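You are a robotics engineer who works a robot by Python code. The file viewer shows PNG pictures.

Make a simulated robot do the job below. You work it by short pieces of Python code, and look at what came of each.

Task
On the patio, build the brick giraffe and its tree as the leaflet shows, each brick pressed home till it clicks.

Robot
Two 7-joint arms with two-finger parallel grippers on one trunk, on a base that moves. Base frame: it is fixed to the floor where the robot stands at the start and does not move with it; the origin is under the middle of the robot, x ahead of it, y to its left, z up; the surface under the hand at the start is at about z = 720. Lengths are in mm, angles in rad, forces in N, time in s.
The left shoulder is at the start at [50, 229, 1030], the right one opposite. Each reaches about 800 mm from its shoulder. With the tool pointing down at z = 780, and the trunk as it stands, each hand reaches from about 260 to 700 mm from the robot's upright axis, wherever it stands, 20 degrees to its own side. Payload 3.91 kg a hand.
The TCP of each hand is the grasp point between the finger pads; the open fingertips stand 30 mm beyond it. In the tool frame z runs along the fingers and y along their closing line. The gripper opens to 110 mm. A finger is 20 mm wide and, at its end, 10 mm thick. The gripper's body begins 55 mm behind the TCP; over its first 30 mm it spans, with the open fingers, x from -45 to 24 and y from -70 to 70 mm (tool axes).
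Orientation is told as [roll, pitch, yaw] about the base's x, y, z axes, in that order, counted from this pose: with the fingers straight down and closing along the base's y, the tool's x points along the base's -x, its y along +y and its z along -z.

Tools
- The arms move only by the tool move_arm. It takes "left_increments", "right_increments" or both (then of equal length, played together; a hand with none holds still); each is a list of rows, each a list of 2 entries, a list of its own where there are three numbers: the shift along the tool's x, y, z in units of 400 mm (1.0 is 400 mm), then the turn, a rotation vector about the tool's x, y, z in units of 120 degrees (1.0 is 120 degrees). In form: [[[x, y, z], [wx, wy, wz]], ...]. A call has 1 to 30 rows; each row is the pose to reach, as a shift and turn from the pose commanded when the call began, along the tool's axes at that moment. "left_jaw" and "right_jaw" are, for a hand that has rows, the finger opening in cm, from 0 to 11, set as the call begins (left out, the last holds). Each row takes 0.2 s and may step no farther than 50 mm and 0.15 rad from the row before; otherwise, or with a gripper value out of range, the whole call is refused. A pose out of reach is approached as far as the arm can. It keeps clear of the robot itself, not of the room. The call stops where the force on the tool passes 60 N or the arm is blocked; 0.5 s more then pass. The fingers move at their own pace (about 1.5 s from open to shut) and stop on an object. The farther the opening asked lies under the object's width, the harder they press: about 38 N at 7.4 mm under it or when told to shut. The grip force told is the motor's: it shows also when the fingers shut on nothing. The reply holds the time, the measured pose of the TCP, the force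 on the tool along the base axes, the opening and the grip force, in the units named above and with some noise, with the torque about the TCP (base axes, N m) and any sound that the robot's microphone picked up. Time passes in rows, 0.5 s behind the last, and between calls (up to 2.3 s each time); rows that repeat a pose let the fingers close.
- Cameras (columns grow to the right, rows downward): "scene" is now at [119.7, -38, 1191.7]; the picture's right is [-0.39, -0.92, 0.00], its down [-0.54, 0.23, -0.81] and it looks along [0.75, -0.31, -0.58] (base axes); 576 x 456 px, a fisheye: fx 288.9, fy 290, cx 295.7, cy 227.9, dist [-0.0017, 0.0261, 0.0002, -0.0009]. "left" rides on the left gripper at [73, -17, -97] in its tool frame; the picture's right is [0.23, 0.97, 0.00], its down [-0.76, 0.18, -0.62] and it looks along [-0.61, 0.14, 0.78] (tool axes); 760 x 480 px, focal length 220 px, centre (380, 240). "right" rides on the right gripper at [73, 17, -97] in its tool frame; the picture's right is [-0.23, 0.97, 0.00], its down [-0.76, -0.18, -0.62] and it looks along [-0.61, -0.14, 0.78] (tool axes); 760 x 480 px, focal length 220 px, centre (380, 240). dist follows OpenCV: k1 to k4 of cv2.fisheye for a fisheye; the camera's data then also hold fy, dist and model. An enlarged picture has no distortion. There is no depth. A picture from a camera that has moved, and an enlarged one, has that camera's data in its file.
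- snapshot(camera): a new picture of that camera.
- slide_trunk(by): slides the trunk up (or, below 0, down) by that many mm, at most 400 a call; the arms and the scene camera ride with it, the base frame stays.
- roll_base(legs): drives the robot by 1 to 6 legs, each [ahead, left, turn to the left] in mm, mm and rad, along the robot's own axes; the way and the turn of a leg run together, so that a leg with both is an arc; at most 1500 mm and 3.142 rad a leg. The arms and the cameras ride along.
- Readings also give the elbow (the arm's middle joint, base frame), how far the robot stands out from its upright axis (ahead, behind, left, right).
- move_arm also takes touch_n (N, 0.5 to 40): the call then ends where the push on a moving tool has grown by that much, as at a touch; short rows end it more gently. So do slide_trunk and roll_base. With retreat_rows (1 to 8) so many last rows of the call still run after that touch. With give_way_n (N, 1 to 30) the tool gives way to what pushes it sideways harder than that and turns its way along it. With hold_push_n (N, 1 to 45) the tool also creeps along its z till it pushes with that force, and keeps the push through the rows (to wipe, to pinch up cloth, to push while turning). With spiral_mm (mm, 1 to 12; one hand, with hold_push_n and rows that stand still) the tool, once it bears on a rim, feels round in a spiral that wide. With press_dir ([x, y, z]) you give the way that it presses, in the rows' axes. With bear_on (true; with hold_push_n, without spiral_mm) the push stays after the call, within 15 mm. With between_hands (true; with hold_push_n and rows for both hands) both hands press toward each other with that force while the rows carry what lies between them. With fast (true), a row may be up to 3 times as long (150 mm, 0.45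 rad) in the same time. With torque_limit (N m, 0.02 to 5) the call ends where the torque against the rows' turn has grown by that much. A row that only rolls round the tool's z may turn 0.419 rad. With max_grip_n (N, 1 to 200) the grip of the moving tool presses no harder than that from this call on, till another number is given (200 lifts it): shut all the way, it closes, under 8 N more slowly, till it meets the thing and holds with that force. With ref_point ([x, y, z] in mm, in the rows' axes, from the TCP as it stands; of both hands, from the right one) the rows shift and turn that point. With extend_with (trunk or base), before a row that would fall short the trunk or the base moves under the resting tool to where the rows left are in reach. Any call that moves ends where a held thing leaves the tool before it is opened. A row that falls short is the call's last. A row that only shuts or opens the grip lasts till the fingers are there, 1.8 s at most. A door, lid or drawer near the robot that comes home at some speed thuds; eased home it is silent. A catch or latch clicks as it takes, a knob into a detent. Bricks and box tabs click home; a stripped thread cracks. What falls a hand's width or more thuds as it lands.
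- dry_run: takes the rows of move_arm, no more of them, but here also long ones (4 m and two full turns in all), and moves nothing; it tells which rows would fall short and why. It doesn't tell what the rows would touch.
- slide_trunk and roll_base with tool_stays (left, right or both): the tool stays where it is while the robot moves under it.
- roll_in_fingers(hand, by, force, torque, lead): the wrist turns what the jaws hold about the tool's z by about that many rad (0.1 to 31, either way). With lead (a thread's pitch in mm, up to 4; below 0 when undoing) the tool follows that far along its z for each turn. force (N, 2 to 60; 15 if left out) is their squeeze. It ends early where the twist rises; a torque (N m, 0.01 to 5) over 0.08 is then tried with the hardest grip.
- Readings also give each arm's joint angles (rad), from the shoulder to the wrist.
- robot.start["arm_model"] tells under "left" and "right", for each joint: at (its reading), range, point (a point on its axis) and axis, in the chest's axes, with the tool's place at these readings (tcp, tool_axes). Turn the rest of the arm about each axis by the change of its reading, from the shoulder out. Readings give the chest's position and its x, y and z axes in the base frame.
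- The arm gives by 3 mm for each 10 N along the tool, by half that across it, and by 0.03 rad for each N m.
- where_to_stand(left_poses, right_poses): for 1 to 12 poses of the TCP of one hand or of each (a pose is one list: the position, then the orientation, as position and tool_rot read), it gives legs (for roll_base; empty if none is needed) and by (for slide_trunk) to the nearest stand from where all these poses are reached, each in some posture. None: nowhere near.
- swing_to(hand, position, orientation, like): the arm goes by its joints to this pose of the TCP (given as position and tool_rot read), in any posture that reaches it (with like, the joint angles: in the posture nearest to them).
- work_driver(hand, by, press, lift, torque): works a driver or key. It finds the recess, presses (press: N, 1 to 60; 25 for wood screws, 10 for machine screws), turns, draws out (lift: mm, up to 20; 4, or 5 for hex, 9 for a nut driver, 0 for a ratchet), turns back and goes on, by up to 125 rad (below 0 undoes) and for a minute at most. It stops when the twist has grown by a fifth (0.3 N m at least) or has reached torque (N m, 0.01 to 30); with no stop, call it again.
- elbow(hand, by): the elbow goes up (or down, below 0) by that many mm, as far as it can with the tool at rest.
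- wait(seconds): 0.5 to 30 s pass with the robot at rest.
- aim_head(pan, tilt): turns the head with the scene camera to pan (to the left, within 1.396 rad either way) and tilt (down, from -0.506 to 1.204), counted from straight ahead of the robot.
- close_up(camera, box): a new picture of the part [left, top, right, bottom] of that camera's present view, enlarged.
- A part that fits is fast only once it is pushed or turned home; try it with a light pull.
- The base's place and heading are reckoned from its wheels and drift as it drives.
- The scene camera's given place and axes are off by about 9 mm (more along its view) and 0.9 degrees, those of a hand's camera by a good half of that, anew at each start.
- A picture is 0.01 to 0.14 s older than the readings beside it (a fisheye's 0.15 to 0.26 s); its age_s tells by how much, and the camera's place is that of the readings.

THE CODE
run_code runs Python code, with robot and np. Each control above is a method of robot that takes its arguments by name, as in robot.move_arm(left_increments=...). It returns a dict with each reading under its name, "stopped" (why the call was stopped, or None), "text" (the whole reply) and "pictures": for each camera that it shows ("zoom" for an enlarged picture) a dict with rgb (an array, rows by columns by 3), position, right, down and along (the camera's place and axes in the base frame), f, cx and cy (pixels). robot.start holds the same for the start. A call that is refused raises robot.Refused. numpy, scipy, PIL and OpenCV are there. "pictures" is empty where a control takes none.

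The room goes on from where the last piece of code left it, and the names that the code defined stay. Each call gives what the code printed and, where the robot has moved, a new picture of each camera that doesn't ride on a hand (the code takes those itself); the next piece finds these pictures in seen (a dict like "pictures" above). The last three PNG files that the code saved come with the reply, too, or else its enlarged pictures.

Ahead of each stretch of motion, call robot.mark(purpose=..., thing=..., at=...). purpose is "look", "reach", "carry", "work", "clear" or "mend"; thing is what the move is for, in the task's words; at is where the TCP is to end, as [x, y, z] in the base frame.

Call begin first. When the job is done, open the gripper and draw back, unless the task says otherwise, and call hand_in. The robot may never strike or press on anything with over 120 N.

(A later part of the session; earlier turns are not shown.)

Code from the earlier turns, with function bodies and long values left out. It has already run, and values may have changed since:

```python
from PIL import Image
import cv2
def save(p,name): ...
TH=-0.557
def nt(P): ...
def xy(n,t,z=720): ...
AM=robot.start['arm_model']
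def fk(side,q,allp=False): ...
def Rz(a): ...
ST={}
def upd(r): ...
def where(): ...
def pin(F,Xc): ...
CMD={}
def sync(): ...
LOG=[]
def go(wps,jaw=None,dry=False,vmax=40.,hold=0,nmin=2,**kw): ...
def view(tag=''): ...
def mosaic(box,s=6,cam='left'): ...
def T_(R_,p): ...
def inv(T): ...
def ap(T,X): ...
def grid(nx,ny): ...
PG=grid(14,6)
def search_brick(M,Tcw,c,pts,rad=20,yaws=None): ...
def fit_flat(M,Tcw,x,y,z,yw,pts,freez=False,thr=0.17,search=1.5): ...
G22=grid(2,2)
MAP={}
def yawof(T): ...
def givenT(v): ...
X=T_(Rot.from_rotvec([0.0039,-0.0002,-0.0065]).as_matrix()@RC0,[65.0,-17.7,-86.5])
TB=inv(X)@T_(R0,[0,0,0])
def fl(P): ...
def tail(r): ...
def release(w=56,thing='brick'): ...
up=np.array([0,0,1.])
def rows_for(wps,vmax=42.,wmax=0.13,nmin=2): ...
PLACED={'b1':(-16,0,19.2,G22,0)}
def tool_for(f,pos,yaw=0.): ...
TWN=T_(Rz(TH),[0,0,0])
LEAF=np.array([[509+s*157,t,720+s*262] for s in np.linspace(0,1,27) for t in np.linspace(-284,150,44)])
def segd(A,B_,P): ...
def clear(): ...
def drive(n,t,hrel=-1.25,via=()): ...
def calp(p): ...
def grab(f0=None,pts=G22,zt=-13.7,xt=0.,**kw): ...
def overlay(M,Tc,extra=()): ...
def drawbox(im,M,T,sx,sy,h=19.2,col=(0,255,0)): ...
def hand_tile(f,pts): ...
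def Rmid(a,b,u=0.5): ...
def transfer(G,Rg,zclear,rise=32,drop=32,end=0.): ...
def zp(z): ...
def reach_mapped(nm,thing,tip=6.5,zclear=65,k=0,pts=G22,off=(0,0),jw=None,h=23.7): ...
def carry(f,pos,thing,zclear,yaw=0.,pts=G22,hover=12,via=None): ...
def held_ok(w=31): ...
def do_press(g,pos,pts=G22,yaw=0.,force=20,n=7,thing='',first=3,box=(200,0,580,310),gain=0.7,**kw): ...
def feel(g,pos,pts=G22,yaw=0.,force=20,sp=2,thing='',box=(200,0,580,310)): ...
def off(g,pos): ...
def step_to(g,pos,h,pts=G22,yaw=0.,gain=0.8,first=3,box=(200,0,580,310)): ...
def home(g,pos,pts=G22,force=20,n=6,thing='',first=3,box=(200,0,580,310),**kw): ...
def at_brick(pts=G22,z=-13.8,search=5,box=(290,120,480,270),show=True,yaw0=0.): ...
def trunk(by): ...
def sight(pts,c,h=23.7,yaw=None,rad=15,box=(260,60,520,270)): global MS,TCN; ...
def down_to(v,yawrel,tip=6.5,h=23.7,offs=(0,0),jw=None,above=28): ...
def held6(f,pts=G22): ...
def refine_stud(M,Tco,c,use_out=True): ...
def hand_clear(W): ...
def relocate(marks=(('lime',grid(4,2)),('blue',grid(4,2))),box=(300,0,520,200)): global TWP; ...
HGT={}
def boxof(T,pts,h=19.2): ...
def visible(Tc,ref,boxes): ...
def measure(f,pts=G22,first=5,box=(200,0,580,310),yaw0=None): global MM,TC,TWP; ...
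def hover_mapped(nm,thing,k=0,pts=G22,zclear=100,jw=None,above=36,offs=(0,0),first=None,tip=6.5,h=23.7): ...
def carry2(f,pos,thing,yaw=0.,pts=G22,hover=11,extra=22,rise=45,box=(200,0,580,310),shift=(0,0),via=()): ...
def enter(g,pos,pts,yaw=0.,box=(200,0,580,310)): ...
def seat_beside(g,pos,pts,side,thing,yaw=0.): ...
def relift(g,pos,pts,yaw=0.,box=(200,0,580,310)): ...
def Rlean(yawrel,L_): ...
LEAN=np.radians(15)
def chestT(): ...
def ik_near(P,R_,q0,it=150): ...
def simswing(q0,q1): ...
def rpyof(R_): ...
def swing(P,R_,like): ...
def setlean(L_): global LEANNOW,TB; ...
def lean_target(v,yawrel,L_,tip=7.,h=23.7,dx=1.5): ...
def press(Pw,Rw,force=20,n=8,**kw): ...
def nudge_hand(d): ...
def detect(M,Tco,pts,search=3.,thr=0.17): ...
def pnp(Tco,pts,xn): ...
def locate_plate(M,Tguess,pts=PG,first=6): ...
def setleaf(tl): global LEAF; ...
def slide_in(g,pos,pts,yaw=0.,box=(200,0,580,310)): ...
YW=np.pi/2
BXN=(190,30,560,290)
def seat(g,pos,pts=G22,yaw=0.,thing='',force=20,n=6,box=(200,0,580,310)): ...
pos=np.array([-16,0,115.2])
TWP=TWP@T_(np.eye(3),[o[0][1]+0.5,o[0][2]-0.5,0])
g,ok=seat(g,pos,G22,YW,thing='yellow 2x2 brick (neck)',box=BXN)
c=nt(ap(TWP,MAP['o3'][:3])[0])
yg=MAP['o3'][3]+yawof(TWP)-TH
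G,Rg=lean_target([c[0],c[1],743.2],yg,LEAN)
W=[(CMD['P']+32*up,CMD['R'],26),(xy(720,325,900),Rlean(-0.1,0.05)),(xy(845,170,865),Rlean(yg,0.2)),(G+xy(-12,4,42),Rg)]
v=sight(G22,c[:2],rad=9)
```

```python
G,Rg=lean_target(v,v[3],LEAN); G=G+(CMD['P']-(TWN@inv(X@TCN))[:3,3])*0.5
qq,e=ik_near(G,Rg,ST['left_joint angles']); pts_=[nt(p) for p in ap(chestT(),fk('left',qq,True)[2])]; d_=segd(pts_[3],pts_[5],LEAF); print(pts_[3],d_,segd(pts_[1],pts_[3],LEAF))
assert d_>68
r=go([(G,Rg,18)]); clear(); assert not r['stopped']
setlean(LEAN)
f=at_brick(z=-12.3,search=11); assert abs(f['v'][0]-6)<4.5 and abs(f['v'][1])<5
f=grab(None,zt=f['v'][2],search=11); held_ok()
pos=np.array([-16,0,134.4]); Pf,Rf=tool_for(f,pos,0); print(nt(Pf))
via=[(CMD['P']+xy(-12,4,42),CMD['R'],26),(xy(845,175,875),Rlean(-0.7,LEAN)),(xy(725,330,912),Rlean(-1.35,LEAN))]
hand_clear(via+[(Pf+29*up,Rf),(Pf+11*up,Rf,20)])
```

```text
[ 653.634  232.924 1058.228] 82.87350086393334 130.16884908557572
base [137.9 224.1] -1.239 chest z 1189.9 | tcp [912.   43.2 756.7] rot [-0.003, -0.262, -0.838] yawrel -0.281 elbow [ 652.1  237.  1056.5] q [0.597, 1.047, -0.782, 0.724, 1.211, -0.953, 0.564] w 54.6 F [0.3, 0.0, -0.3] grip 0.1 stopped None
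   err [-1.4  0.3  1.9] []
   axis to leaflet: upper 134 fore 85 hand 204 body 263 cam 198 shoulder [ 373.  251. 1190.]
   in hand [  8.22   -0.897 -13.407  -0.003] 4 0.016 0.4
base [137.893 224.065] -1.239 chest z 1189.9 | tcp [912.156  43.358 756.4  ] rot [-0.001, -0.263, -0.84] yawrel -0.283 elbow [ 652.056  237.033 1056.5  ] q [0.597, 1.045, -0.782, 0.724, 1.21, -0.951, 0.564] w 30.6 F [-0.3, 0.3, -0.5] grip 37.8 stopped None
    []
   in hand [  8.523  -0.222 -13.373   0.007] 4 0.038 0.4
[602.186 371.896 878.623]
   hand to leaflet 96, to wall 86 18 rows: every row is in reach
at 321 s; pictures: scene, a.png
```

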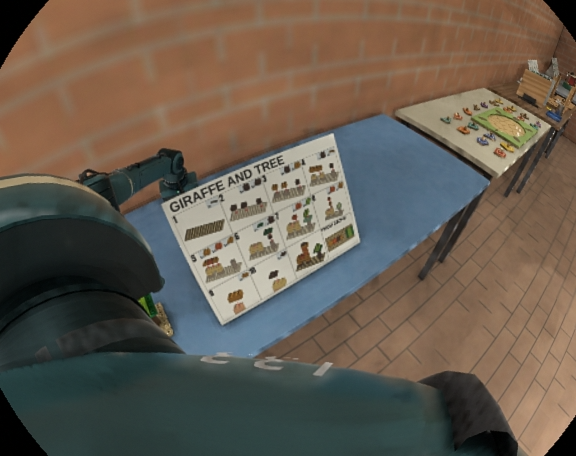

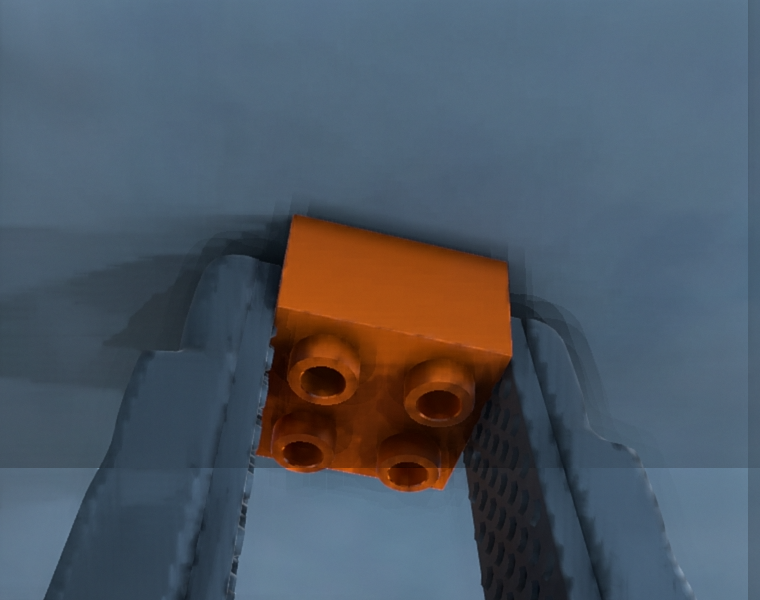

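```python
BXT=(230,0,520,300)
g=carry2(f,pos,'orange 2x2 brick (neck, top)',via=via,extra=18,box=BXT)
if g is not None: print(off(g,pos)); T6,_=held6(g)
```

```text
base [137.9 224.1] -1.239 chest z 1189.7 | tcp [602.6 375.9 889. ] rot [0.003, -0.263, -2.158] yawrel -1.601 elbow [ 497.7  488.1 1348.2] q [0.81, 2.513, -2.135, 2.201, 2.342, -0.316, -1.588] w 30.4 F [-0.6, 0.9, 0.3] grip 38.2 stopped None
   err [ 2.4  3.2 -0.6] []
   axis to leaflet: upper 380 fore 317 hand 248 body 264 cam 356 shoulder [ 372.  250. 1190.]
   plate [602.298 348.01  730.521] -1.5929 40 0.071
   in hand [  8.111  -0.278 -13.054   0.005] 4 0.073 | on plate [-20.189   0.377 145.629   0.002  -0.002  -0.004]
[-4.189  0.377 11.229]
   6dof [  8.1973  -0.26   -13.1203  -0.0065  -0.0043   0.0032] 4 0.027
at 324 s; pictures: scene, a.png
```

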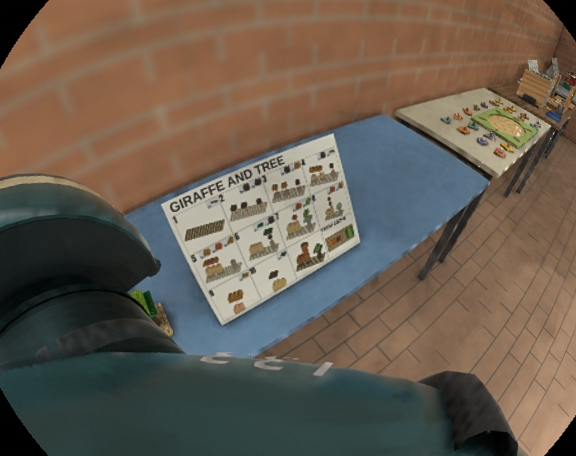

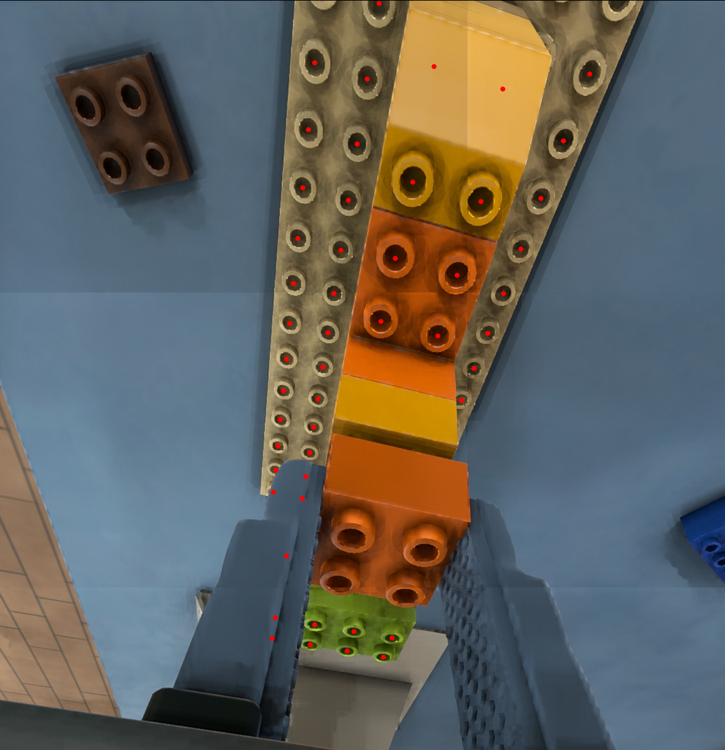

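```python
g,ok=seat(g,pos,G22,0,thing='orange 2x2 brick (neck, top)',box=BXT)
```

```text
cmd [ 4.1895 -0.3766 -5.2287] F [-0.2, -0.3, -0.8] elbow [ 506.  483. 1344.] []
   plate [601.386 346.894 730.725] -1.5929 40 0.056
   in hand [  8.11   -0.285 -13.059   0.004] 4 0.075 | on plate [-13.994   0.478 140.531   0.002  -0.001  -0.005]
   now off [2.006 0.478 6.131]
   cmd [-2.006 -0.478 -0.831] F [0.3, -0.2, 0.0] elbow [ 506.  484. 1344.] []
   plate [601.521 347.463 731.327] -1.5914 40 0.078
   in hand [  8.147  -0.271 -13.09    0.005] 4 0.093 | on plate [-15.33    0.068 139.262   0.003  -0.001   0.005]
   now off [0.67  0.068 4.862]
   cmd [-0.67  -0.068 -2.462] F [-0.7, 0.0, 4.9] elbow [ 506.  481. 1344.] []
   plate [602.127 348.422 730.449] -1.5907 40 0.06
   in hand [  8.116  -0.284 -13.067   0.005] 4 0.096 | on plate [-15.345   0.021 138.584   0.002  -0.001   0.005]
   now off [0.655 0.021 4.184]
   plate [600.853 348.356 730.754] -1.5921 39 0.064
   in hand [  8.071  -0.298 -13.029   0.005] 4 0.092 | on plate [-16.128  -0.055 137.882   0.002  -0.001   0.004]
   now off [-0.128 -0.055  3.482] F [0.2, 0.1, 1.1]
base [137.893 224.065] -1.239 chest z 1189.4 | tcp [601.774 372.062 876.7  ] rot [0.006, -0.263, -2.15] yawrel -1.593 elbow [ 512.769  486.981 1339.4  ] q [0.822, 2.466, -2.161, 2.19, 2.327, -0.272, -1.559] w 30.4 F [0.3, 0.9, 21.8] grip 37.6 stopped None
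    1.3 s ['heard: click'] torque [0.05, 0.14, -0.06]
   plate [601.398 347.243 731.645] -1.5898 38 0.058
   in hand [  8.063  -0.303 -13.022   0.004] 4 0.083 | on plate [-16.155  -0.195 134.357   0.003  -0.001   0.003]
   SEATED [-0.155 -0.195 -0.043]
at 329 s; pictures: scene, a.png
```

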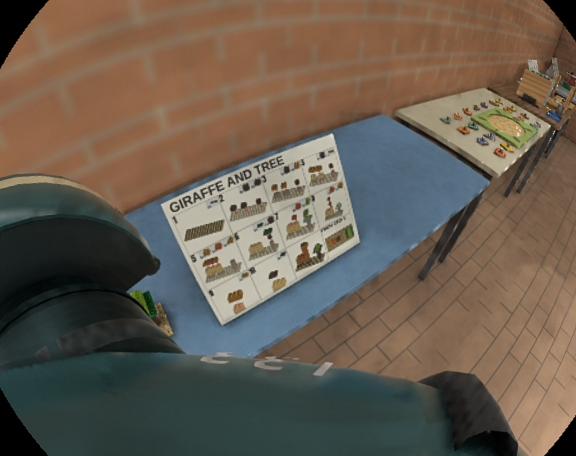

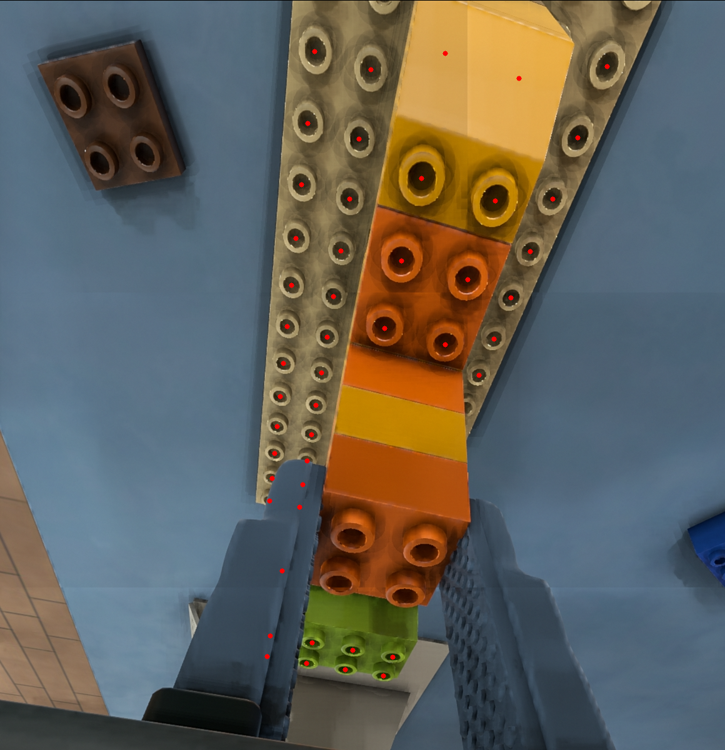

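```python
PLACED['o3']=(-16,0,134.4,G22,0)
release(54,'orange 2x2 brick (neck, top)')
L2_=np.radians(10); G32=grid(3,2); c=np.array([944,-449.])
robot.mark(purpose='reach',thing='yellow 2x3 brick',at=fl(xy(c[0]-12,c[1]-5,756)))
W=[(CMD['P']+xy(2,4,30),CMD['R'],26),(xy(730,345,908),Rlean(-0.9,0.22)),(xy(862,245,880),Rlean(0.43,L2_))]
hand_clear(W)
t=robot.dry_run(left_increments=rows_for(W)[0])['text']; assert t=='every row is in reach'
r=go(W); clear()
assert not r['stopped'] and ST['left_elbow'][2]>1150
r=drive(155,-462)
v=sight(G32,c,yaw=0.43,rad=12,box=(240,80,540,290))
```

```text
unloaded F [0.5, 0.4, 2.9] []
base [137.893 224.065] -1.239 chest z 1188.0 | tcp [602.017 371.86  876.3  ] rot [0.001, -0.264, -2.156] yawrel -1.599 elbow [ 511.22   486.252 1337.4  ] q [0.82, 2.468, -2.159, 2.194, 2.321, -0.272, -1.557] w 54.2 F [-0.6, -0.6, -0.6] grip 0.1 stopped None
    []
   hand to leaflet 111, to wall 120 18 rows: every row is in reach
base [137.9 224.1] -1.239 chest z 1187.2 | tcp [862.6 243.9 881.1] rot [0.002, -0.176, -0.124] yawrel 0.433 elbow [ 658.3  290.6 1304.6] q [-0.361, 2.054, -0.883, 1.489, 2.403, -0.492, 1.038] w 54.2 F [-0.4, -0.1, -0.2] grip 0.1 stopped None
   err [-0.1 -1.3  1.1] []
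   axis to leaflet: upper 334 fore 213 hand 207 body 217 cam 132 shoulder [ 373.  250. 1187.]
base [ 164.8 -463.7] -1.238 chest z 1189.0 | tcp [ 886.7 -446.7  881.1] rot [0.001, -0.178, -0.127] yawrel 0.43 elbow [ 681.7 -404.7 1307. ] q [-0.361, 2.056, -0.883, 1.491, 2.403, -0.49, 1.037] w 54.2 F [0.5, -0.2, 0.0] grip 0.1 stopped None
   []
   axis to leaflet: upper 315 fore 249 hand 250 body 208 cam 244 shoulder [ 395. -439. 1189.]
   seen [ 937.615 -459.329  743.561    0.42 ] 6 0.06 0.41 table 719.9
at 338 s; pictures: scene, L.png
```

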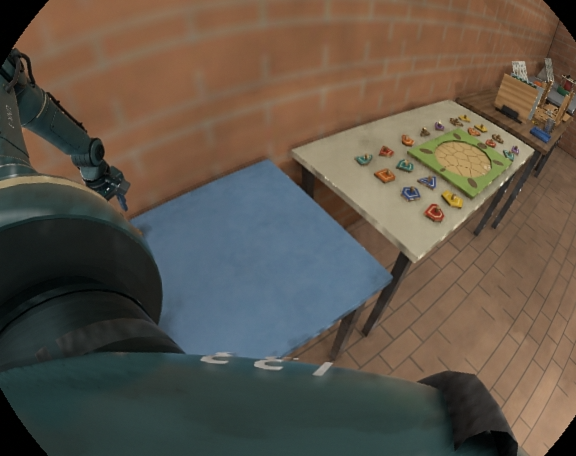

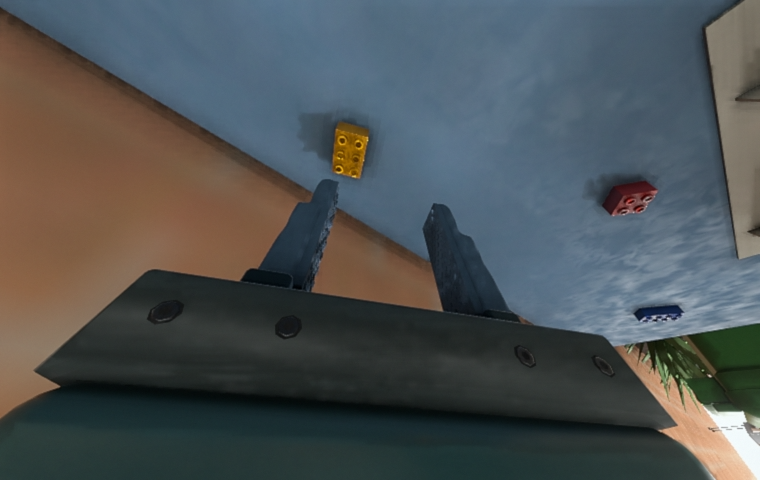

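```python
G,Rg=lean_target([v[0],v[1],743.2],v[3],L2_,tip=6.5,dx=-7)
W=[(G+xy(-7,-3,36),Rg)]; hand_clear(W+[(G,Rg,20)])
r=go(W); clear(); assert not r['stopped']
v=sight(G32,v[:2],yaw=v[3],rad=7)
G,Rg=lean_target(v,v[3],L2_,tip=6.5,dx=-7); G=G+(CMD['P']-(TWN@inv(X@TCN))[:3,3])*0.5
r=go([(G,Rg,18)]); clear(); assert not r['stopped']
setlean(L2_)
def at_brick(pts=G22,z=-13.8,search=5,box=(290,120,480,270),show=True,yaw0=0.,x0=0.):
    Mh=mosaic(box,s=4 if box[2]-box[0]>130 else 6)
    x,y,yw,sc=search_brick(Mh,TB,[x0,0,z],pts,search,yaw0+np.arange(-0.2,0.2,0.02))
    f=fit_flat(Mh,TB,x,y,z,yw,pts,True,search=2.5)
    np.set_printoptions(precision=3,suppress=True); print('   in hand',f['v'],f['n'],round(f['err'],3),round(f['sc'],2))
    if show: save(Mh,'a.png')
    return f
f=at_brick(G32,z=-12.3,search=6,x0=12.2,box=(290,140,480,290))
assert abs(f['v'][0]-12.2)<4 and abs(f['v'][1])<5
f=grab(None,G32,zt=f['v'][2],x0=f['v'][0],box=(290,140,480,290)); held_ok()
```

```text
hand to leaflet 190, to wall 56 6 rows: every row is in reach
base [ 164.7 -464.1] -1.238 chest z 1188.3 | tcp [ 919.7 -469.2  792.3] rot [0.002, -0.176, -0.137] yawrel 0.42 elbow [ 702.5 -394.3 1195.9] q [-1.059, 1.751, -0.03, 1.122, 2.115, -0.616, 1.131] w 54.2 F [-0.5, 0.7, 0.1] grip 0.0 stopped None
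   err [-0.8 -1.8  0.8] []
   axis to leaflet: upper 234 fore 210 hand 285 body 274 cam 300 shoulder [ 395. -440. 1188.]
   seen [ 936.496 -459.601  742.471    0.421] 6 0.075 0.41 table 718.8
base [ 164.7 -464.1] -1.238 chest z 1186.8 | tcp [ 920.2 -467.9  785.7] rot [0.002, -0.177, -0.137] yawrel 0.42 elbow [ 703.6 -403.7 1194.6] q [-1.134, 1.775, -0.009, 1.105, 2.196, -0.588, 1.091] w 54.2 F [0.0, 0.2, 0.2] grip 0.1 stopped None
   err [-6.8 -1.  30.9] []
   axis to leaflet: upper 235 fore 210 hand 285 body 277 cam 301 shoulder [ 395. -440. 1187.]
Traceback (most recent call last):
  File "code132", line 15, in <module>
    f=at_brick(G32,z=-12.3,search=6,x0=12.2,box=(290,140,480,290))
  File "code132", line 12, in at_brick
    np.set_printoptions(precision=3,suppress=True); print('   in hand',f['v'],f['n'],round(f['err'],3),round(f['sc'],2))
                                                                       ~^^^^^
TypeError: 'NoneType' object is not subscriptable
at 341 s; pictures: scene, L.png
```

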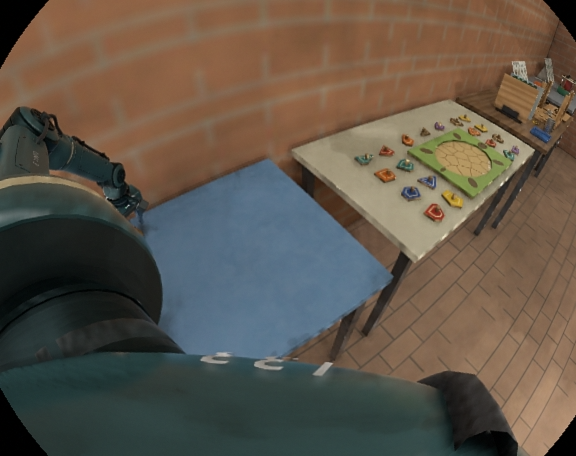

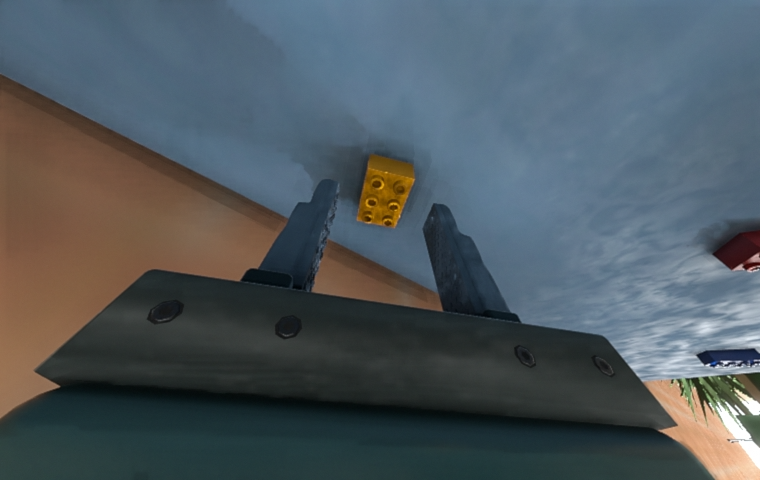

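```python
print('\n'.join(l for l in LOG[-1].split('\n') if not l.startswith(('right','chest'))))
sync()
print(robot.dry_run(left_increments=rows_for([(G,Rg,18)])[0])['text'])
print(robot.dry_run(left_increments=rows_for([(G+28*up,Rg,18)])[0])['text'])
qq,e=ik_near(G,Rg,[0.2,1.5,-1.2,0.9,2.3,-0.8,1.0]); print(qq,e,nt(ap(chestT(),fk('left',qq,True)[2][3])[0]))
qq,e=ik_near(G,Rg,ST['left_joint angles']); print(qq,e,nt(ap(chestT(),fk('left',qq,True)[2][3])[0]))
```

```text
time_s: 340.7
left_position: [533.8, -883.6, 785.7]
left_tool_rot: [0.002, -0.177, -0.137]
left_force: [0.0, 0.2, 0.2]
left_torque: [0.0, -0.01, -0.04]
left_gripper_width: 54.2
left_finger_force: 0.1
left_joint angles: [-1.134, 1.775, -0.009, 1.105, 2.196, -0.588, 1.091]
left_elbow: [383.8, -714.6, 1194.6]
left hand out of reach, approached as far as the arm can: row 2 (row 2: joint 1 at its end (1 is at the shoulder); short by 13.0 mm and 0.0 rad)
left joints allow a turn about the tool's z of: [4.014, -1.92]
trunk travel left (down, up): [-408.0, 95.0]
robot x, y, heading: [-105.5, -481.0, -1.795]
stands out: [359.0, 295.0, 751.0, 587.0]
head pan, tilt: [0.6, 0.848]
stops so far: 3
left hand would fall short: row 1, 2, 3 (row 1: joint 1 at its end (1 is at the shoulder); short by 9.0 mm and 0.0 rad; another posture of the arm reaches the last pose; with extend_with the robot looks for a place from which the rows are in reach)
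left hand would fall short: row 2 (row 2: joint 1 at its end (1 is at the shoulder); short by 4.0 mm and 0.0 rad; another posture of the arm reaches the last pose; with extend_with the robot looks for a place from which the rows are in reach)
[ 0.372  1.441 -1.189  0.972  1.782 -0.76   1.146] 5.684341886080802e-14 [ 692.823 -367.085 1135.106]
[-1.132  1.854  0.033  1.027  2.544 -0.506  0.875] 105.8950907948359 [ 705.042 -425.64  1205.803]
at 341 s; pictures: scene
```

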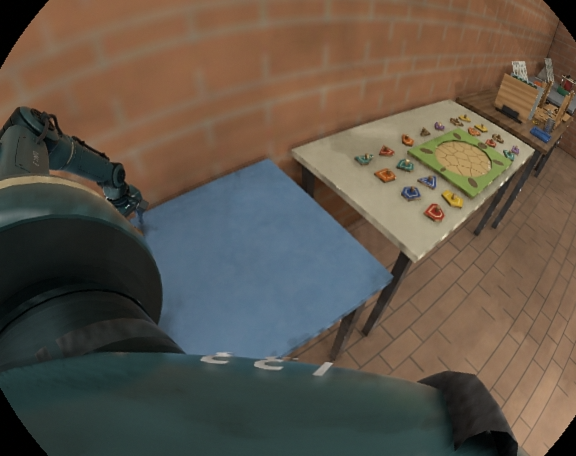

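```python
r=upd(robot.slide_trunk(by=-65,tool_stays='left')); sync(); where(); print(tail(r)); clear()
v=sight(G32,v[:2],yaw=v[3],rad=7)
G,Rg=lean_target(v,v[3],L2_,tip=6.5,dx=-7); G=G+(CMD['P']-(TWN@inv(X@TCN))[:3,3])*0.5
t=robot.dry_run(left_increments=rows_for([(G,Rg,18)])[0])['text']; print(t); assert t=='every row is in reach'
r=go([(G,Rg,18)]); clear(); assert not r['stopped']
f=at_brick(G32,z=-12.3,search=6,x0=12.2,box=(290,140,480,290))
assert abs(f['v'][0]-12.2)<4 and abs(f['v'][1])<5
f=grab(None,G32,zt=f['v'][2],x0=f['v'][0],box=(290,140,480,290)); held_ok()
```

```text
base [ 164.724 -464.066] -1.238 chest z 1123.4 | tcp [ 920.624 -468.307  786.6  ] rot [0.0, -0.176, -0.137] yawrel 0.42 elbow [ 697.567 -402.59  1189.1  ] q [-0.579, 1.892, -0.564, 1.244, 2.286, -0.613, 1.061] w 54.2 F [0.9, -0.1, -0.4] grip 0.1 stopped None
[]
   axis to leaflet: upper 221 fore 205 hand 285 body 277 cam 301 shoulder [ 395. -440. 1123.]
   seen [ 935.714 -458.473  743.372    0.421] 6 0.034 0.4 table 719.7
every row is in reach
base [ 164.7 -464.1] -1.238 chest z 1125.4 | tcp [ 924.1 -464.1  754.4] rot [0.004, -0.176, -0.137] yawrel 0.42 elbow [ 702.1 -395.1 1155.8] q [-0.763, 1.787, -0.335, 1.157, 2.178, -0.634, 1.087] w 54.2 F [0.0, 0.0, 0.3] grip 0.0 stopped None
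   err [-1.   0.2 -1.7] []
   axis to leaflet: upper 194 fore 182 hand 288 body 293 cam 312 shoulder [ 395. -440. 1125.]
   in hand [ 13.518  -0.632 -11.91    0.001] 6 0.056 0.41
base [ 164.724 -464.066] -1.238 chest z 1125.4 | tcp [ 924.245 -464.284  754.5  ] rot [0.002, -0.176, -0.137] yawrel 0.42 elbow [ 702.073 -395.072 1155.8  ] q [-0.761, 1.787, -0.335, 1.157, 2.178, -0.634, 1.087] w 30.5 F [-0.3, -0.3, -0.6] grip 37.7 stopped None
    []
   in hand [ 12.926  -0.128 -11.937   0.003] 6 0.096 0.39
at 344 s; pictures: scene, L.png, a.png
```

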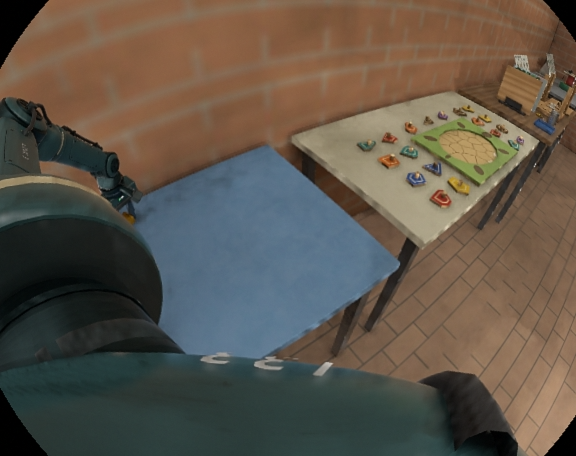

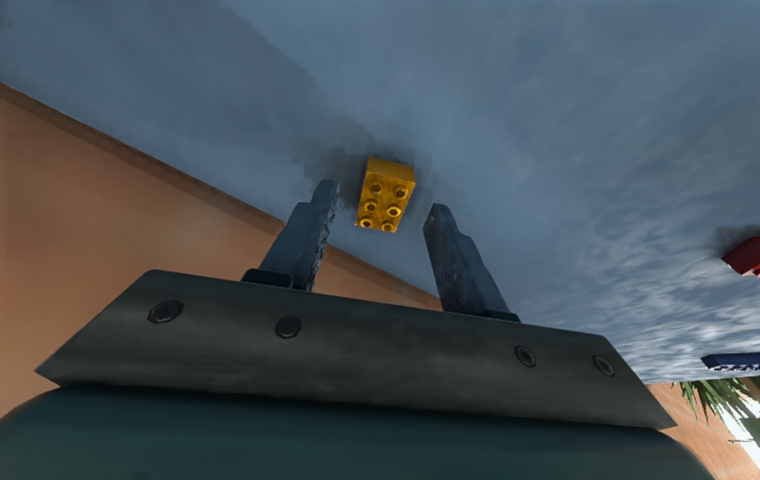

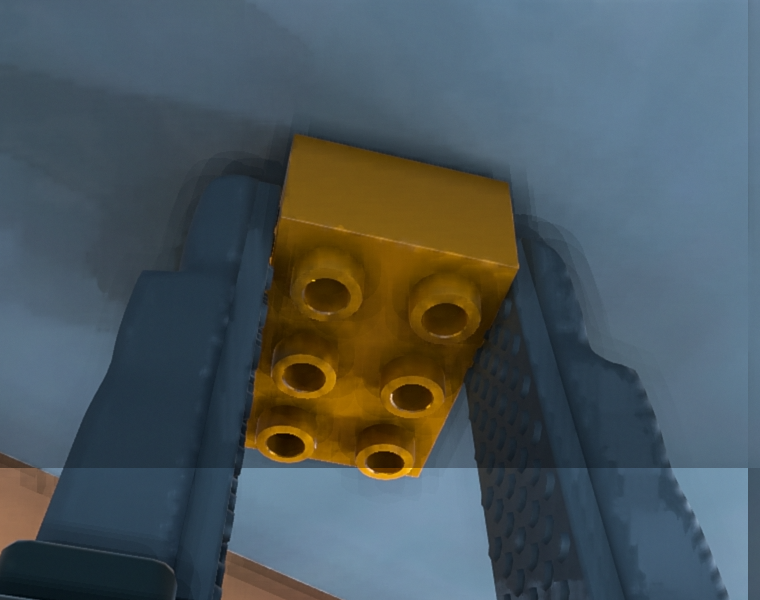

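```python
where()
Vv=view('now'); save(Vv['full'],'s.png')
p=robot.snapshot(camera='left')['pictures']['left']; Image.fromarray(p['rgb']).save('h.png')
```

```text
base [ 164.724 -464.066] -1.238 chest z 1125.4 | tcp [ 924.245 -464.284  754.5  ] rot [0.002, -0.176, -0.137] yawrel 0.42 elbow [ 702.073 -395.072 1155.8  ] q [-0.761, 1.787, -0.335, 1.157, 2.178, -0.634, 1.087] w 30.5 F [-0.3, -0.3, -0.6] grip 37.7 stopped None
at 344 s; pictures: s.png, h.png
```

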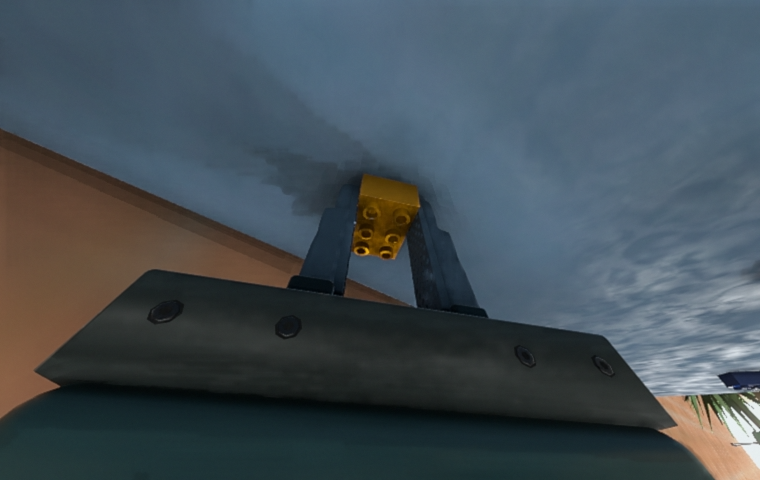

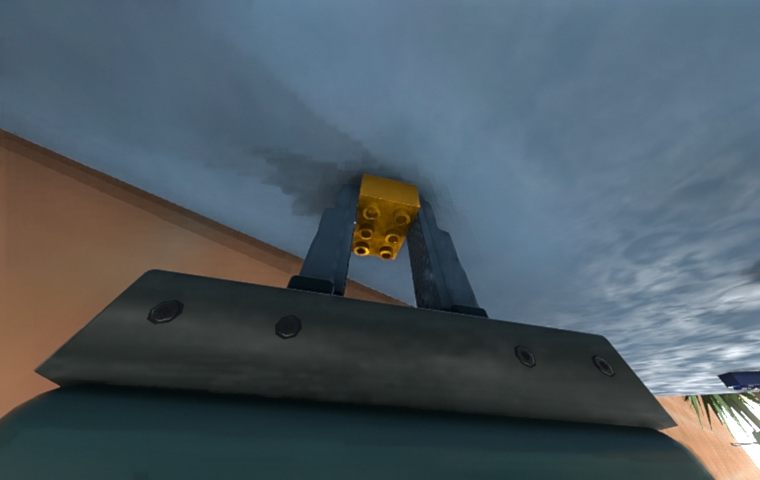

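```python
p=robot.snapshot(camera='scene')['pictures']['scene']; Image.fromarray(p['rgb']).resize((1152,912)).save('s.png')
pos=np.array([-8,0,153.6])
Pf,Rf=tool_for(f,pos,0.)
print(nt(Pf),rpyof(Rf),rpyof(Rf)[2]-TH, 'tool z in table',nt(Rf[:,2]),'tool x',nt(Rf[:,0]))
print(PLACED.keys()); print({k:v[:3] for k,v in PLACED.items()})
print(LEAF.min(0),LEAF.max(0))
print(MAP)
print(ST.keys())
print(ST['right_position'],nt(ST['right_position']),nt(ST['right_elbow']))
```

```text
[601.959 368.161 897.182] [-4.440892098500626e-16, -0.17453292519943298, -2.149495318884] -1.592495318884 tool z in table [-0.004 -0.174 -0.985] tool x [ 0.021  0.985 -0.174]
dict_keys(['b1', 'r1', 'b2', 'y1', 'r2', 'y2', 'r3', 'y26', 'o1', 'slope', 'y3', 'r4', 'green', 'lime', 'o2', 'y4', 'o3'])
{'b1': (-16, 0, 19.2), 'r1': (80, 0, 19.2), 'b2': (-80, 0, 19.2), 'y1': (-16, 0, 38.4), 'r2': (80, 0, 38.4), 'y2': (-80, 0, 38.4), 'r3': (80, 0, 57.6), 'y26': (-48, 0, 57.6), 'o1': (-48, 0, 76.8), 'slope': (-72, 0, 76.8), 'y3': (-16, 0, 76.8), 'r4': (80, 0, 76.8), 'green': (80, 0, 83.2), 'lime': (80, 0, 102.4), 'o2': (-16, 0, 96.0), 'y4': (-16, 0, 115.2), 'o3': (-16, 0, 134.4)}
[ 509.    -305.863  720.   ] [666.    128.137 982.   ]
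{'y_a': array([  6.641, 108.832,  12.393,  -0.365]), 'o1': array([-15.549, 177.428,  12.8  ,   0.147]), 'r1': array([-79.687, 240.441,  12.981,   0.57 ]), 'b1': array([-46.568, 318.358,  12.743,  -0.148]), 'slope': array([-75.967, 134.452,  12.8  ,  -0.042]), 'blue': array([ 72.048, 220.144,  12.8  ,   1.031]), 'bp': array([ -40.85 , -101.1  ,    0.   ,    0.389]), 'r2': array([ 69.978, 355.326,  12.8  ,  -0.693]), 'lime': array([179.1  , 223.4  ,  12.8  ,   0.179]), 'o3': array([299.666, 323.169,  12.951,   1.303])}
dict_keys(['stopped', 'time_s', 'left_position', 'left_tool_rot', 'left_force', 'left_torque', 'left_gripper_width', 'left_finger_force', 'left_joint angles', 'left_elbow', 'right_position', 'right_tool_rot', 'right_force', 'right_torque', 'right_gripper_width', 'right_finger_force', 'right_joint angles', 'right_elbow', 'trunk travel left (down, up)', 'robot x, y, heading', 'stands out', 'chest position', 'chest axes', 'head pan, tilt', 'arm_model', 'stops so far', 'stopped in leg 1', 'stopped in leg 2', "left joints allow a turn about the tool's z of", 'left_mean force', 'right_mean force', 'heard', 'the left tool went since the first touch', 'left hand out of reach, approached as far as the arm can'])
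[-640.8, -683.0, 1019.9] [-182.877 -918.515 1019.9  ] [-324.701 -651.062 1215.9  ]
at 344 s; pictures: s.png
```

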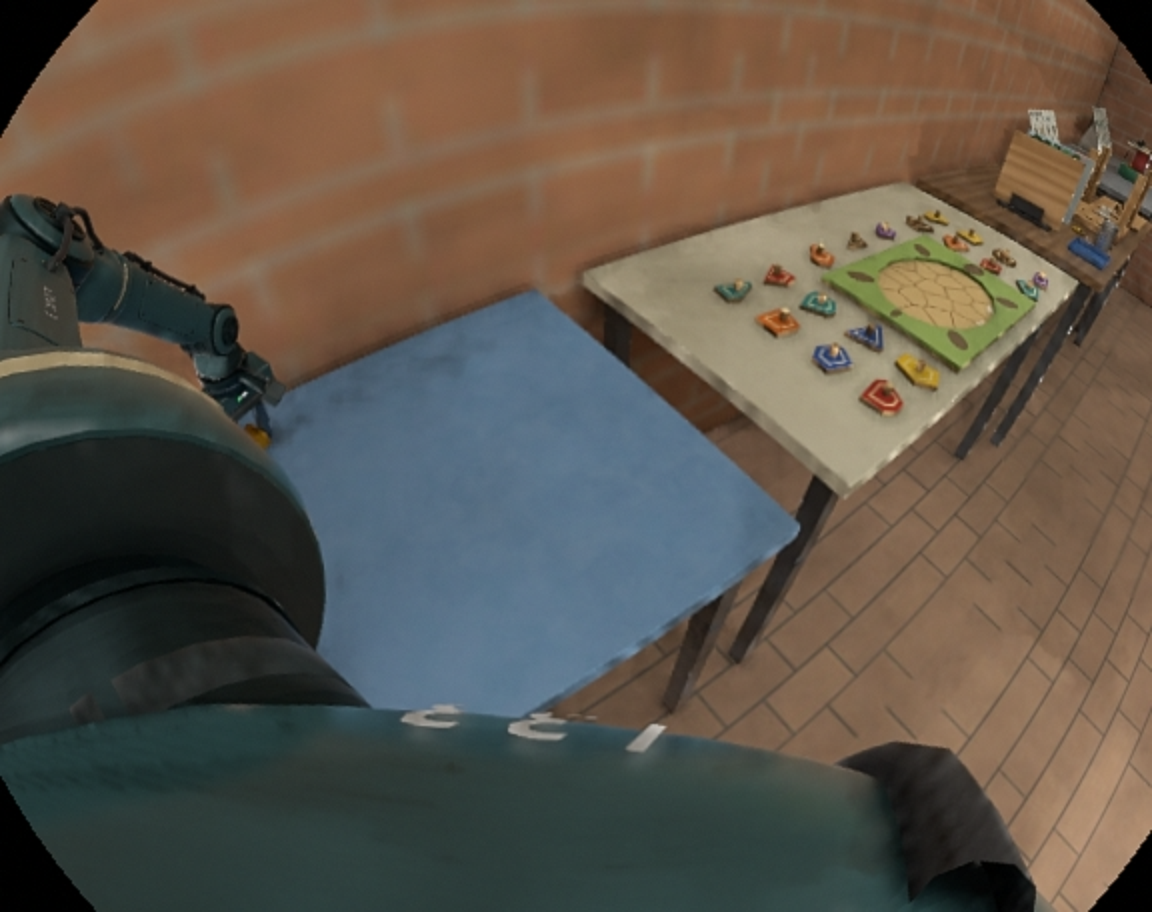

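```python
print(ST['trunk travel left (down, up)'], AM['left']['range'])
held_ok()
robot.mark(purpose='carry',thing='yellow 2x3 head brick',at=fl(Pf))
r=trunk(120); held_ok(); clear()
for yw,L_ in [(-1.2,10),(-1.4,10),(-1.57,10),(-1.0,10)]:
    W=[(xy(885,-464,890),Rlean((0.42+yw)/2,np.radians(10))),(xy(840,-464,905),Rlean(yw,np.radians(L_)))]
    print(yw); hand_clear(W)
    print(ik_near(W[-1][0],W[-1][1],ST['left_joint angles']))
print(L2_)
```

```text
[-343.0, 160.0] [[-1.15192, 2.96706], [-0.40143, 2.56563], [-2.56563, 2.56563], [0.03491, 2.51327], [-2.86234, 2.86234], [-2.00713, 2.00713], [-3.00197, 3.00197]]
base [ 164.7 -464.1] -1.238 chest z 1240.8 | tcp [ 924.9 -465.2  875.3] rot [0.002, -0.176, -0.137] yawrel 0.42 elbow [ 700.2 -396.5 1275.5] q [-0.74, 1.801, -0.367, 1.166, 2.199, -0.628, 1.08] w 30.5 F [0.6, 1.0, 0.6] grip 38.1 stopped None
   []
   axis to leaflet: upper 303 fore 262 hand 291 body 252 cam 281 shoulder [ 396. -439. 1241.]
-1.2
   hand to leaflet 121, to wall 65 14 rows: every row is in reach
(array([ 0.2,  1.9, -1.2,  1.6,  2.4, -0.5, -0.7]), np.float64(2.8984570199058825e-13))
-1.4
   hand to leaflet 127, to wall 64 16 rows: every row is in reach
(array([ 0.2,  1.9, -1.2,  1.6,  2.4, -0.5, -1. ]), np.float64(4.439612937350521e-13))
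-1.57
   hand to leaflet 134, to wall 64 17 rows: every row is in reach
(array([ 0.2,  1.9, -1.2,  1.5,  2.5, -0.6, -1.2]), np.float64(2.126885980700275e-13))
-1.0
   hand to leaflet 118, to wall 65 12 rows: every row is in reach
(array([ 0.1,  1.9, -1.2,  1.6,  2.3, -0.4, -0.5]), np.float64(2.8421709430404007e-13))
0.17453292519943295
at 346 s; pictures: scene
```

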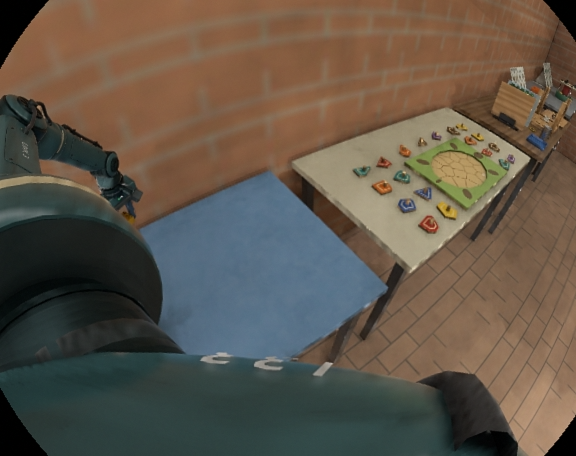

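```python
robot.mark(purpose='carry',thing='yellow 2x3 head brick',at=fl(Pf))
r=drive(95,215,-0.95,via=[(150,130,-1.25)]); held_ok()
Pf,Rf=tool_for(f,pos,0.)
P0=CMD['P']; R0_=CMD['R']; y0=ST['left_tool_rot'][2]-TH
top=Pf+40*up
W=[(P0*0.65+top*0.35+25*up,Rlean(y0*0.62+(-1.59)*0.38,L2_)),(P0*0.25+top*0.75+18*up,Rlean(y0*0.22+(-1.59)*0.78,L2_)),(top,Rf)]
for w in W: print(nt(w[0]))
hand_clear(W)
print(ik_near(top,Rf,ST['left_joint angles']))
```

```text
base [ 86.7 210. ] -0.936 chest z 1241.8 | tcp [812.5 438.1 874.4] rot [0.0, -0.173, 0.17] yawrel 0.727 elbow [ 577.1  438.5 1275.8] q [-0.731, 1.801, -0.374, 1.166, 2.203, -0.628, 1.075] w 30.5 F [0.0, 0.0, -0.4] grip 38.0 stopped None
   []
   axis to leaflet: upper 427 fore 322 hand 321 body 315 cam 249 shoulder [ 301.  303. 1242.]
[738.8 413.7 921.4]
[654.6 385.7 939.5]
[602.  368.2 937.2]
   hand to leaflet 194, to wall 166 19 rows: every row is in reach
(array([ 0.3,  2.1, -1.4,  2.1,  2.1, -0.4, -1. ]), np.float64(2.2914314707516465e-13))
at 351 s; pictures: scene
```

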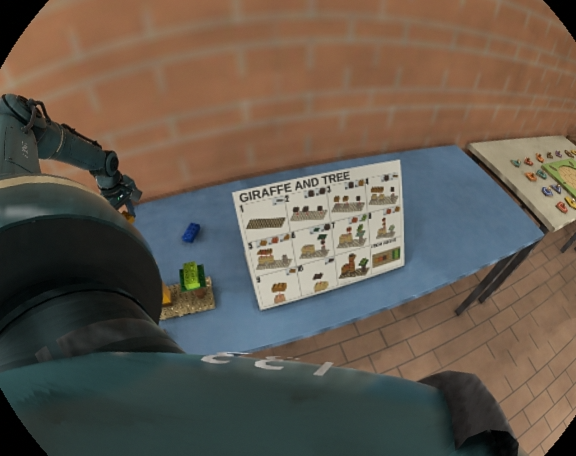

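```python
z=robot.close_up(camera='scene',box=[250,245,345,315])['pictures']['zoom']; Image.fromarray(z['rgb']).save('z1.png')
z=robot.close_up(camera='scene',box=[322,225,417,295])['pictures']['zoom']; Image.fromarray(z['rgb']).save('z2.png')
```

```text
at 351 s; pictures: z1.png, z2.png
```

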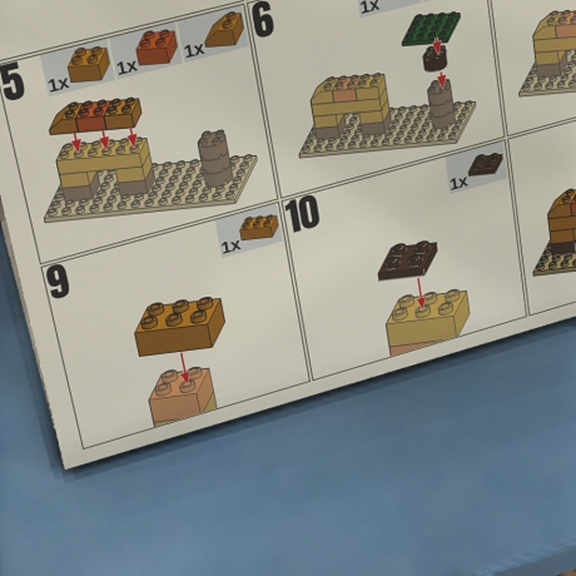

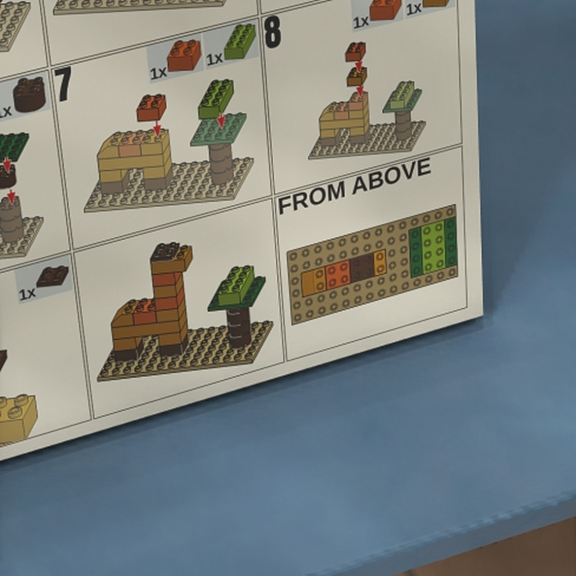

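```python
robot.mark(purpose='carry',thing='yellow 2x3 head brick',at=fl(Pf))
top=Pf+30*up
W=[(P0*0.65+top*0.35+30*up,Rlean(y0*0.62+(-1.59)*0.38,L2_)),(P0*0.22+top*0.78+22*up,Rlean(y0*0.18+(-1.59)*0.82,L2_)),(top,Rf,25)]
hand_clear(W)
go(W); held_ok(); clear()
Vv=view('m'); save(Vv['full'],'L.png')
MM=mosaic(BXT,s=4); Tg=inv(givenT(Vv)@X)@TWP
im=MM['rgb'].copy()
ref=np.vstack([PG]+[ap(T_(Rz(yw),[x,y,z]),p) for (x,y,z,p,yw) in PLACED.values()])
boxes=[boxof(T_(Rz(yw),[x,y,z]),p,HGT.get(k,19.2)) for k,(x,y,z,p,yw) in PLACED.items()]
ref=ref[visible(Tg,ref,boxes)]
for p in pin(MM,ap(Tg,ref)): cv2.circle(im,(int(p[0]),int(p[1])),4,(255,0,0),-1)
Image.fromarray(im).save('a.png')
```

```text
hand to leaflet 194, to wall 166 19 rows: every row is in reach
base [ 86.5 210.1] -0.936 chest z 1243.3 | tcp [602.2 367.  928.1] rot [0.001, -0.177, -2.152] yawrel -1.595 elbow [ 490.1  510.3 1370.5] q [0.415, 2.105, -1.429, 2.086, 1.946, -0.414, -0.939] w 30.5 F [0.0, -0.2, -0.4] grip 38.2 stopped None
   err [-0.4 -1.1  0.9] []
   axis to leaflet: upper 482 fore 310 hand 241 body 250 cam 346 shoulder [ 301.  302. 1243.]
at 355 s; pictures: scene, L.png, a.png
```

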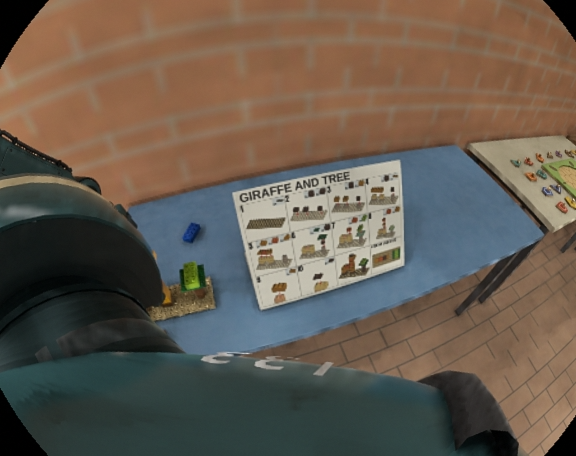

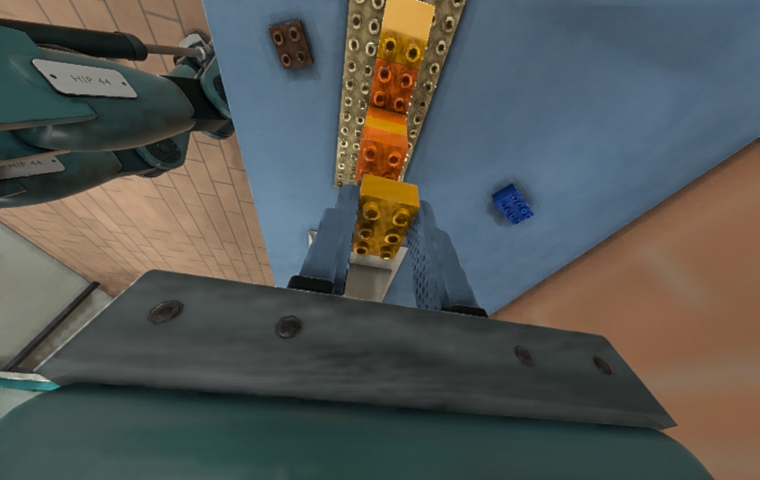

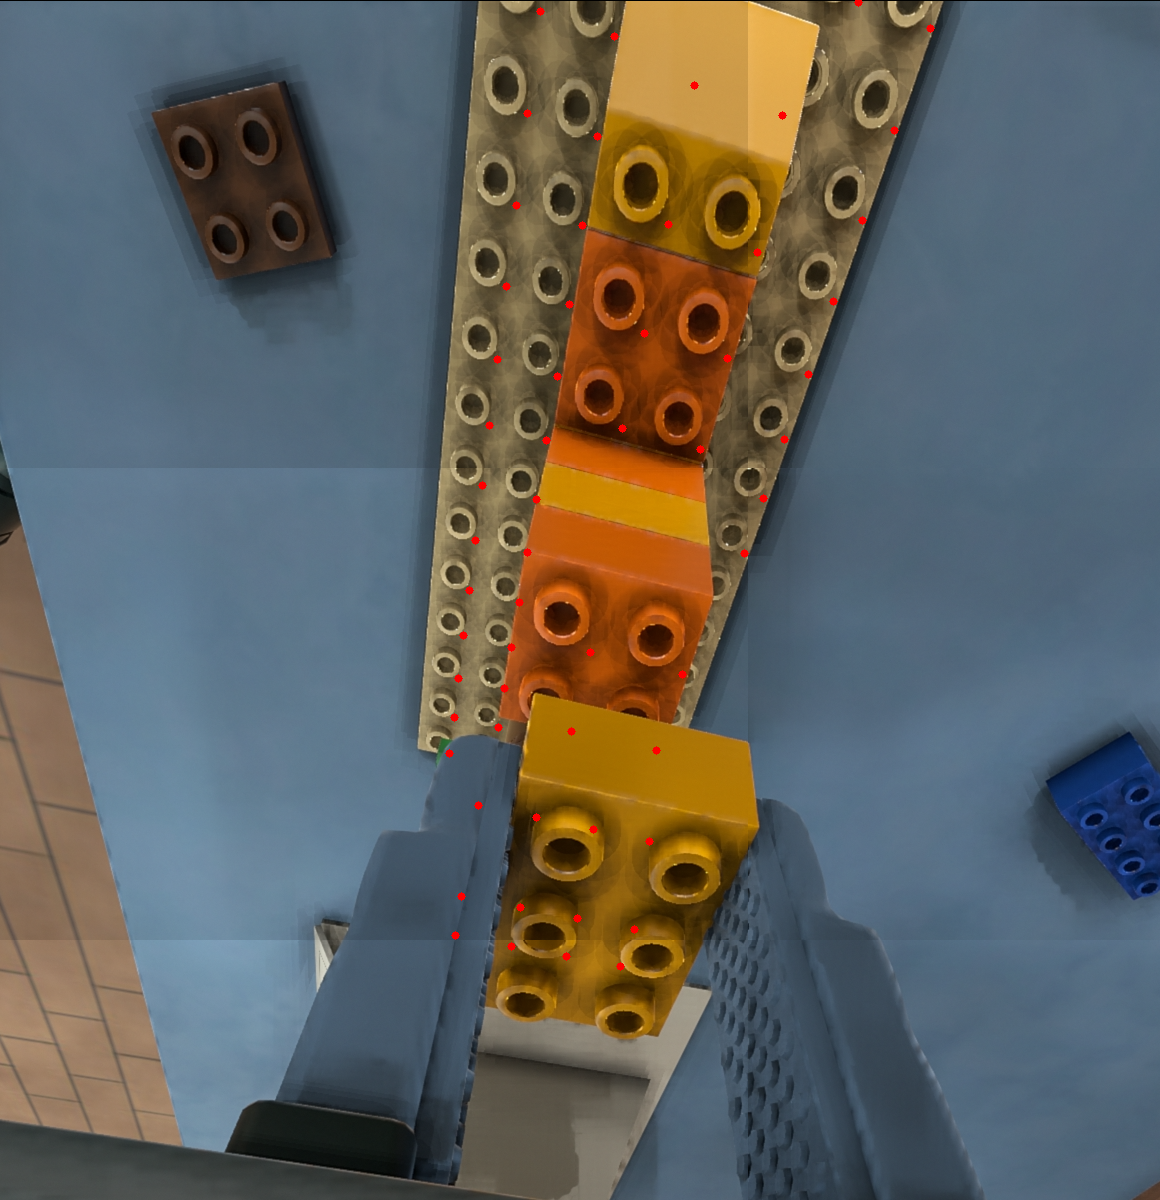

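```python
vis=np.array([[-72,-8,76.8],[-72,8,76.8],[-56,-8,76.8],[-56,8,76.8],[-40,-8,76.8],[-40,8,76.8]])-[-56,0,76.8]
x,y,yw,sc=search_brick(MM,Tg,[-56,0,76.8],vis,12,np.arange(-0.04,0.041,0.01)); print(x+56,y,yw,sc)
TWP=TWP@T_(np.eye(3),[x+56,y,0])
g=measure(f,G32,box=BXT); print(off(g,pos))
```

```text
-4.200000000000003 -6.0 0.010000000000000009 0.40666115
   plate [596.172 350.729 730.387] -1.5841 38 0.056
   in hand [ 12.952  -0.178 -12.066   0.   ] 6 0.02 | on plate [ -3.476   5.177 186.104   0.     -0.001  -0.01 ]
[ 4.524  5.177 32.504]
at 355 s; pictures: a.png
```

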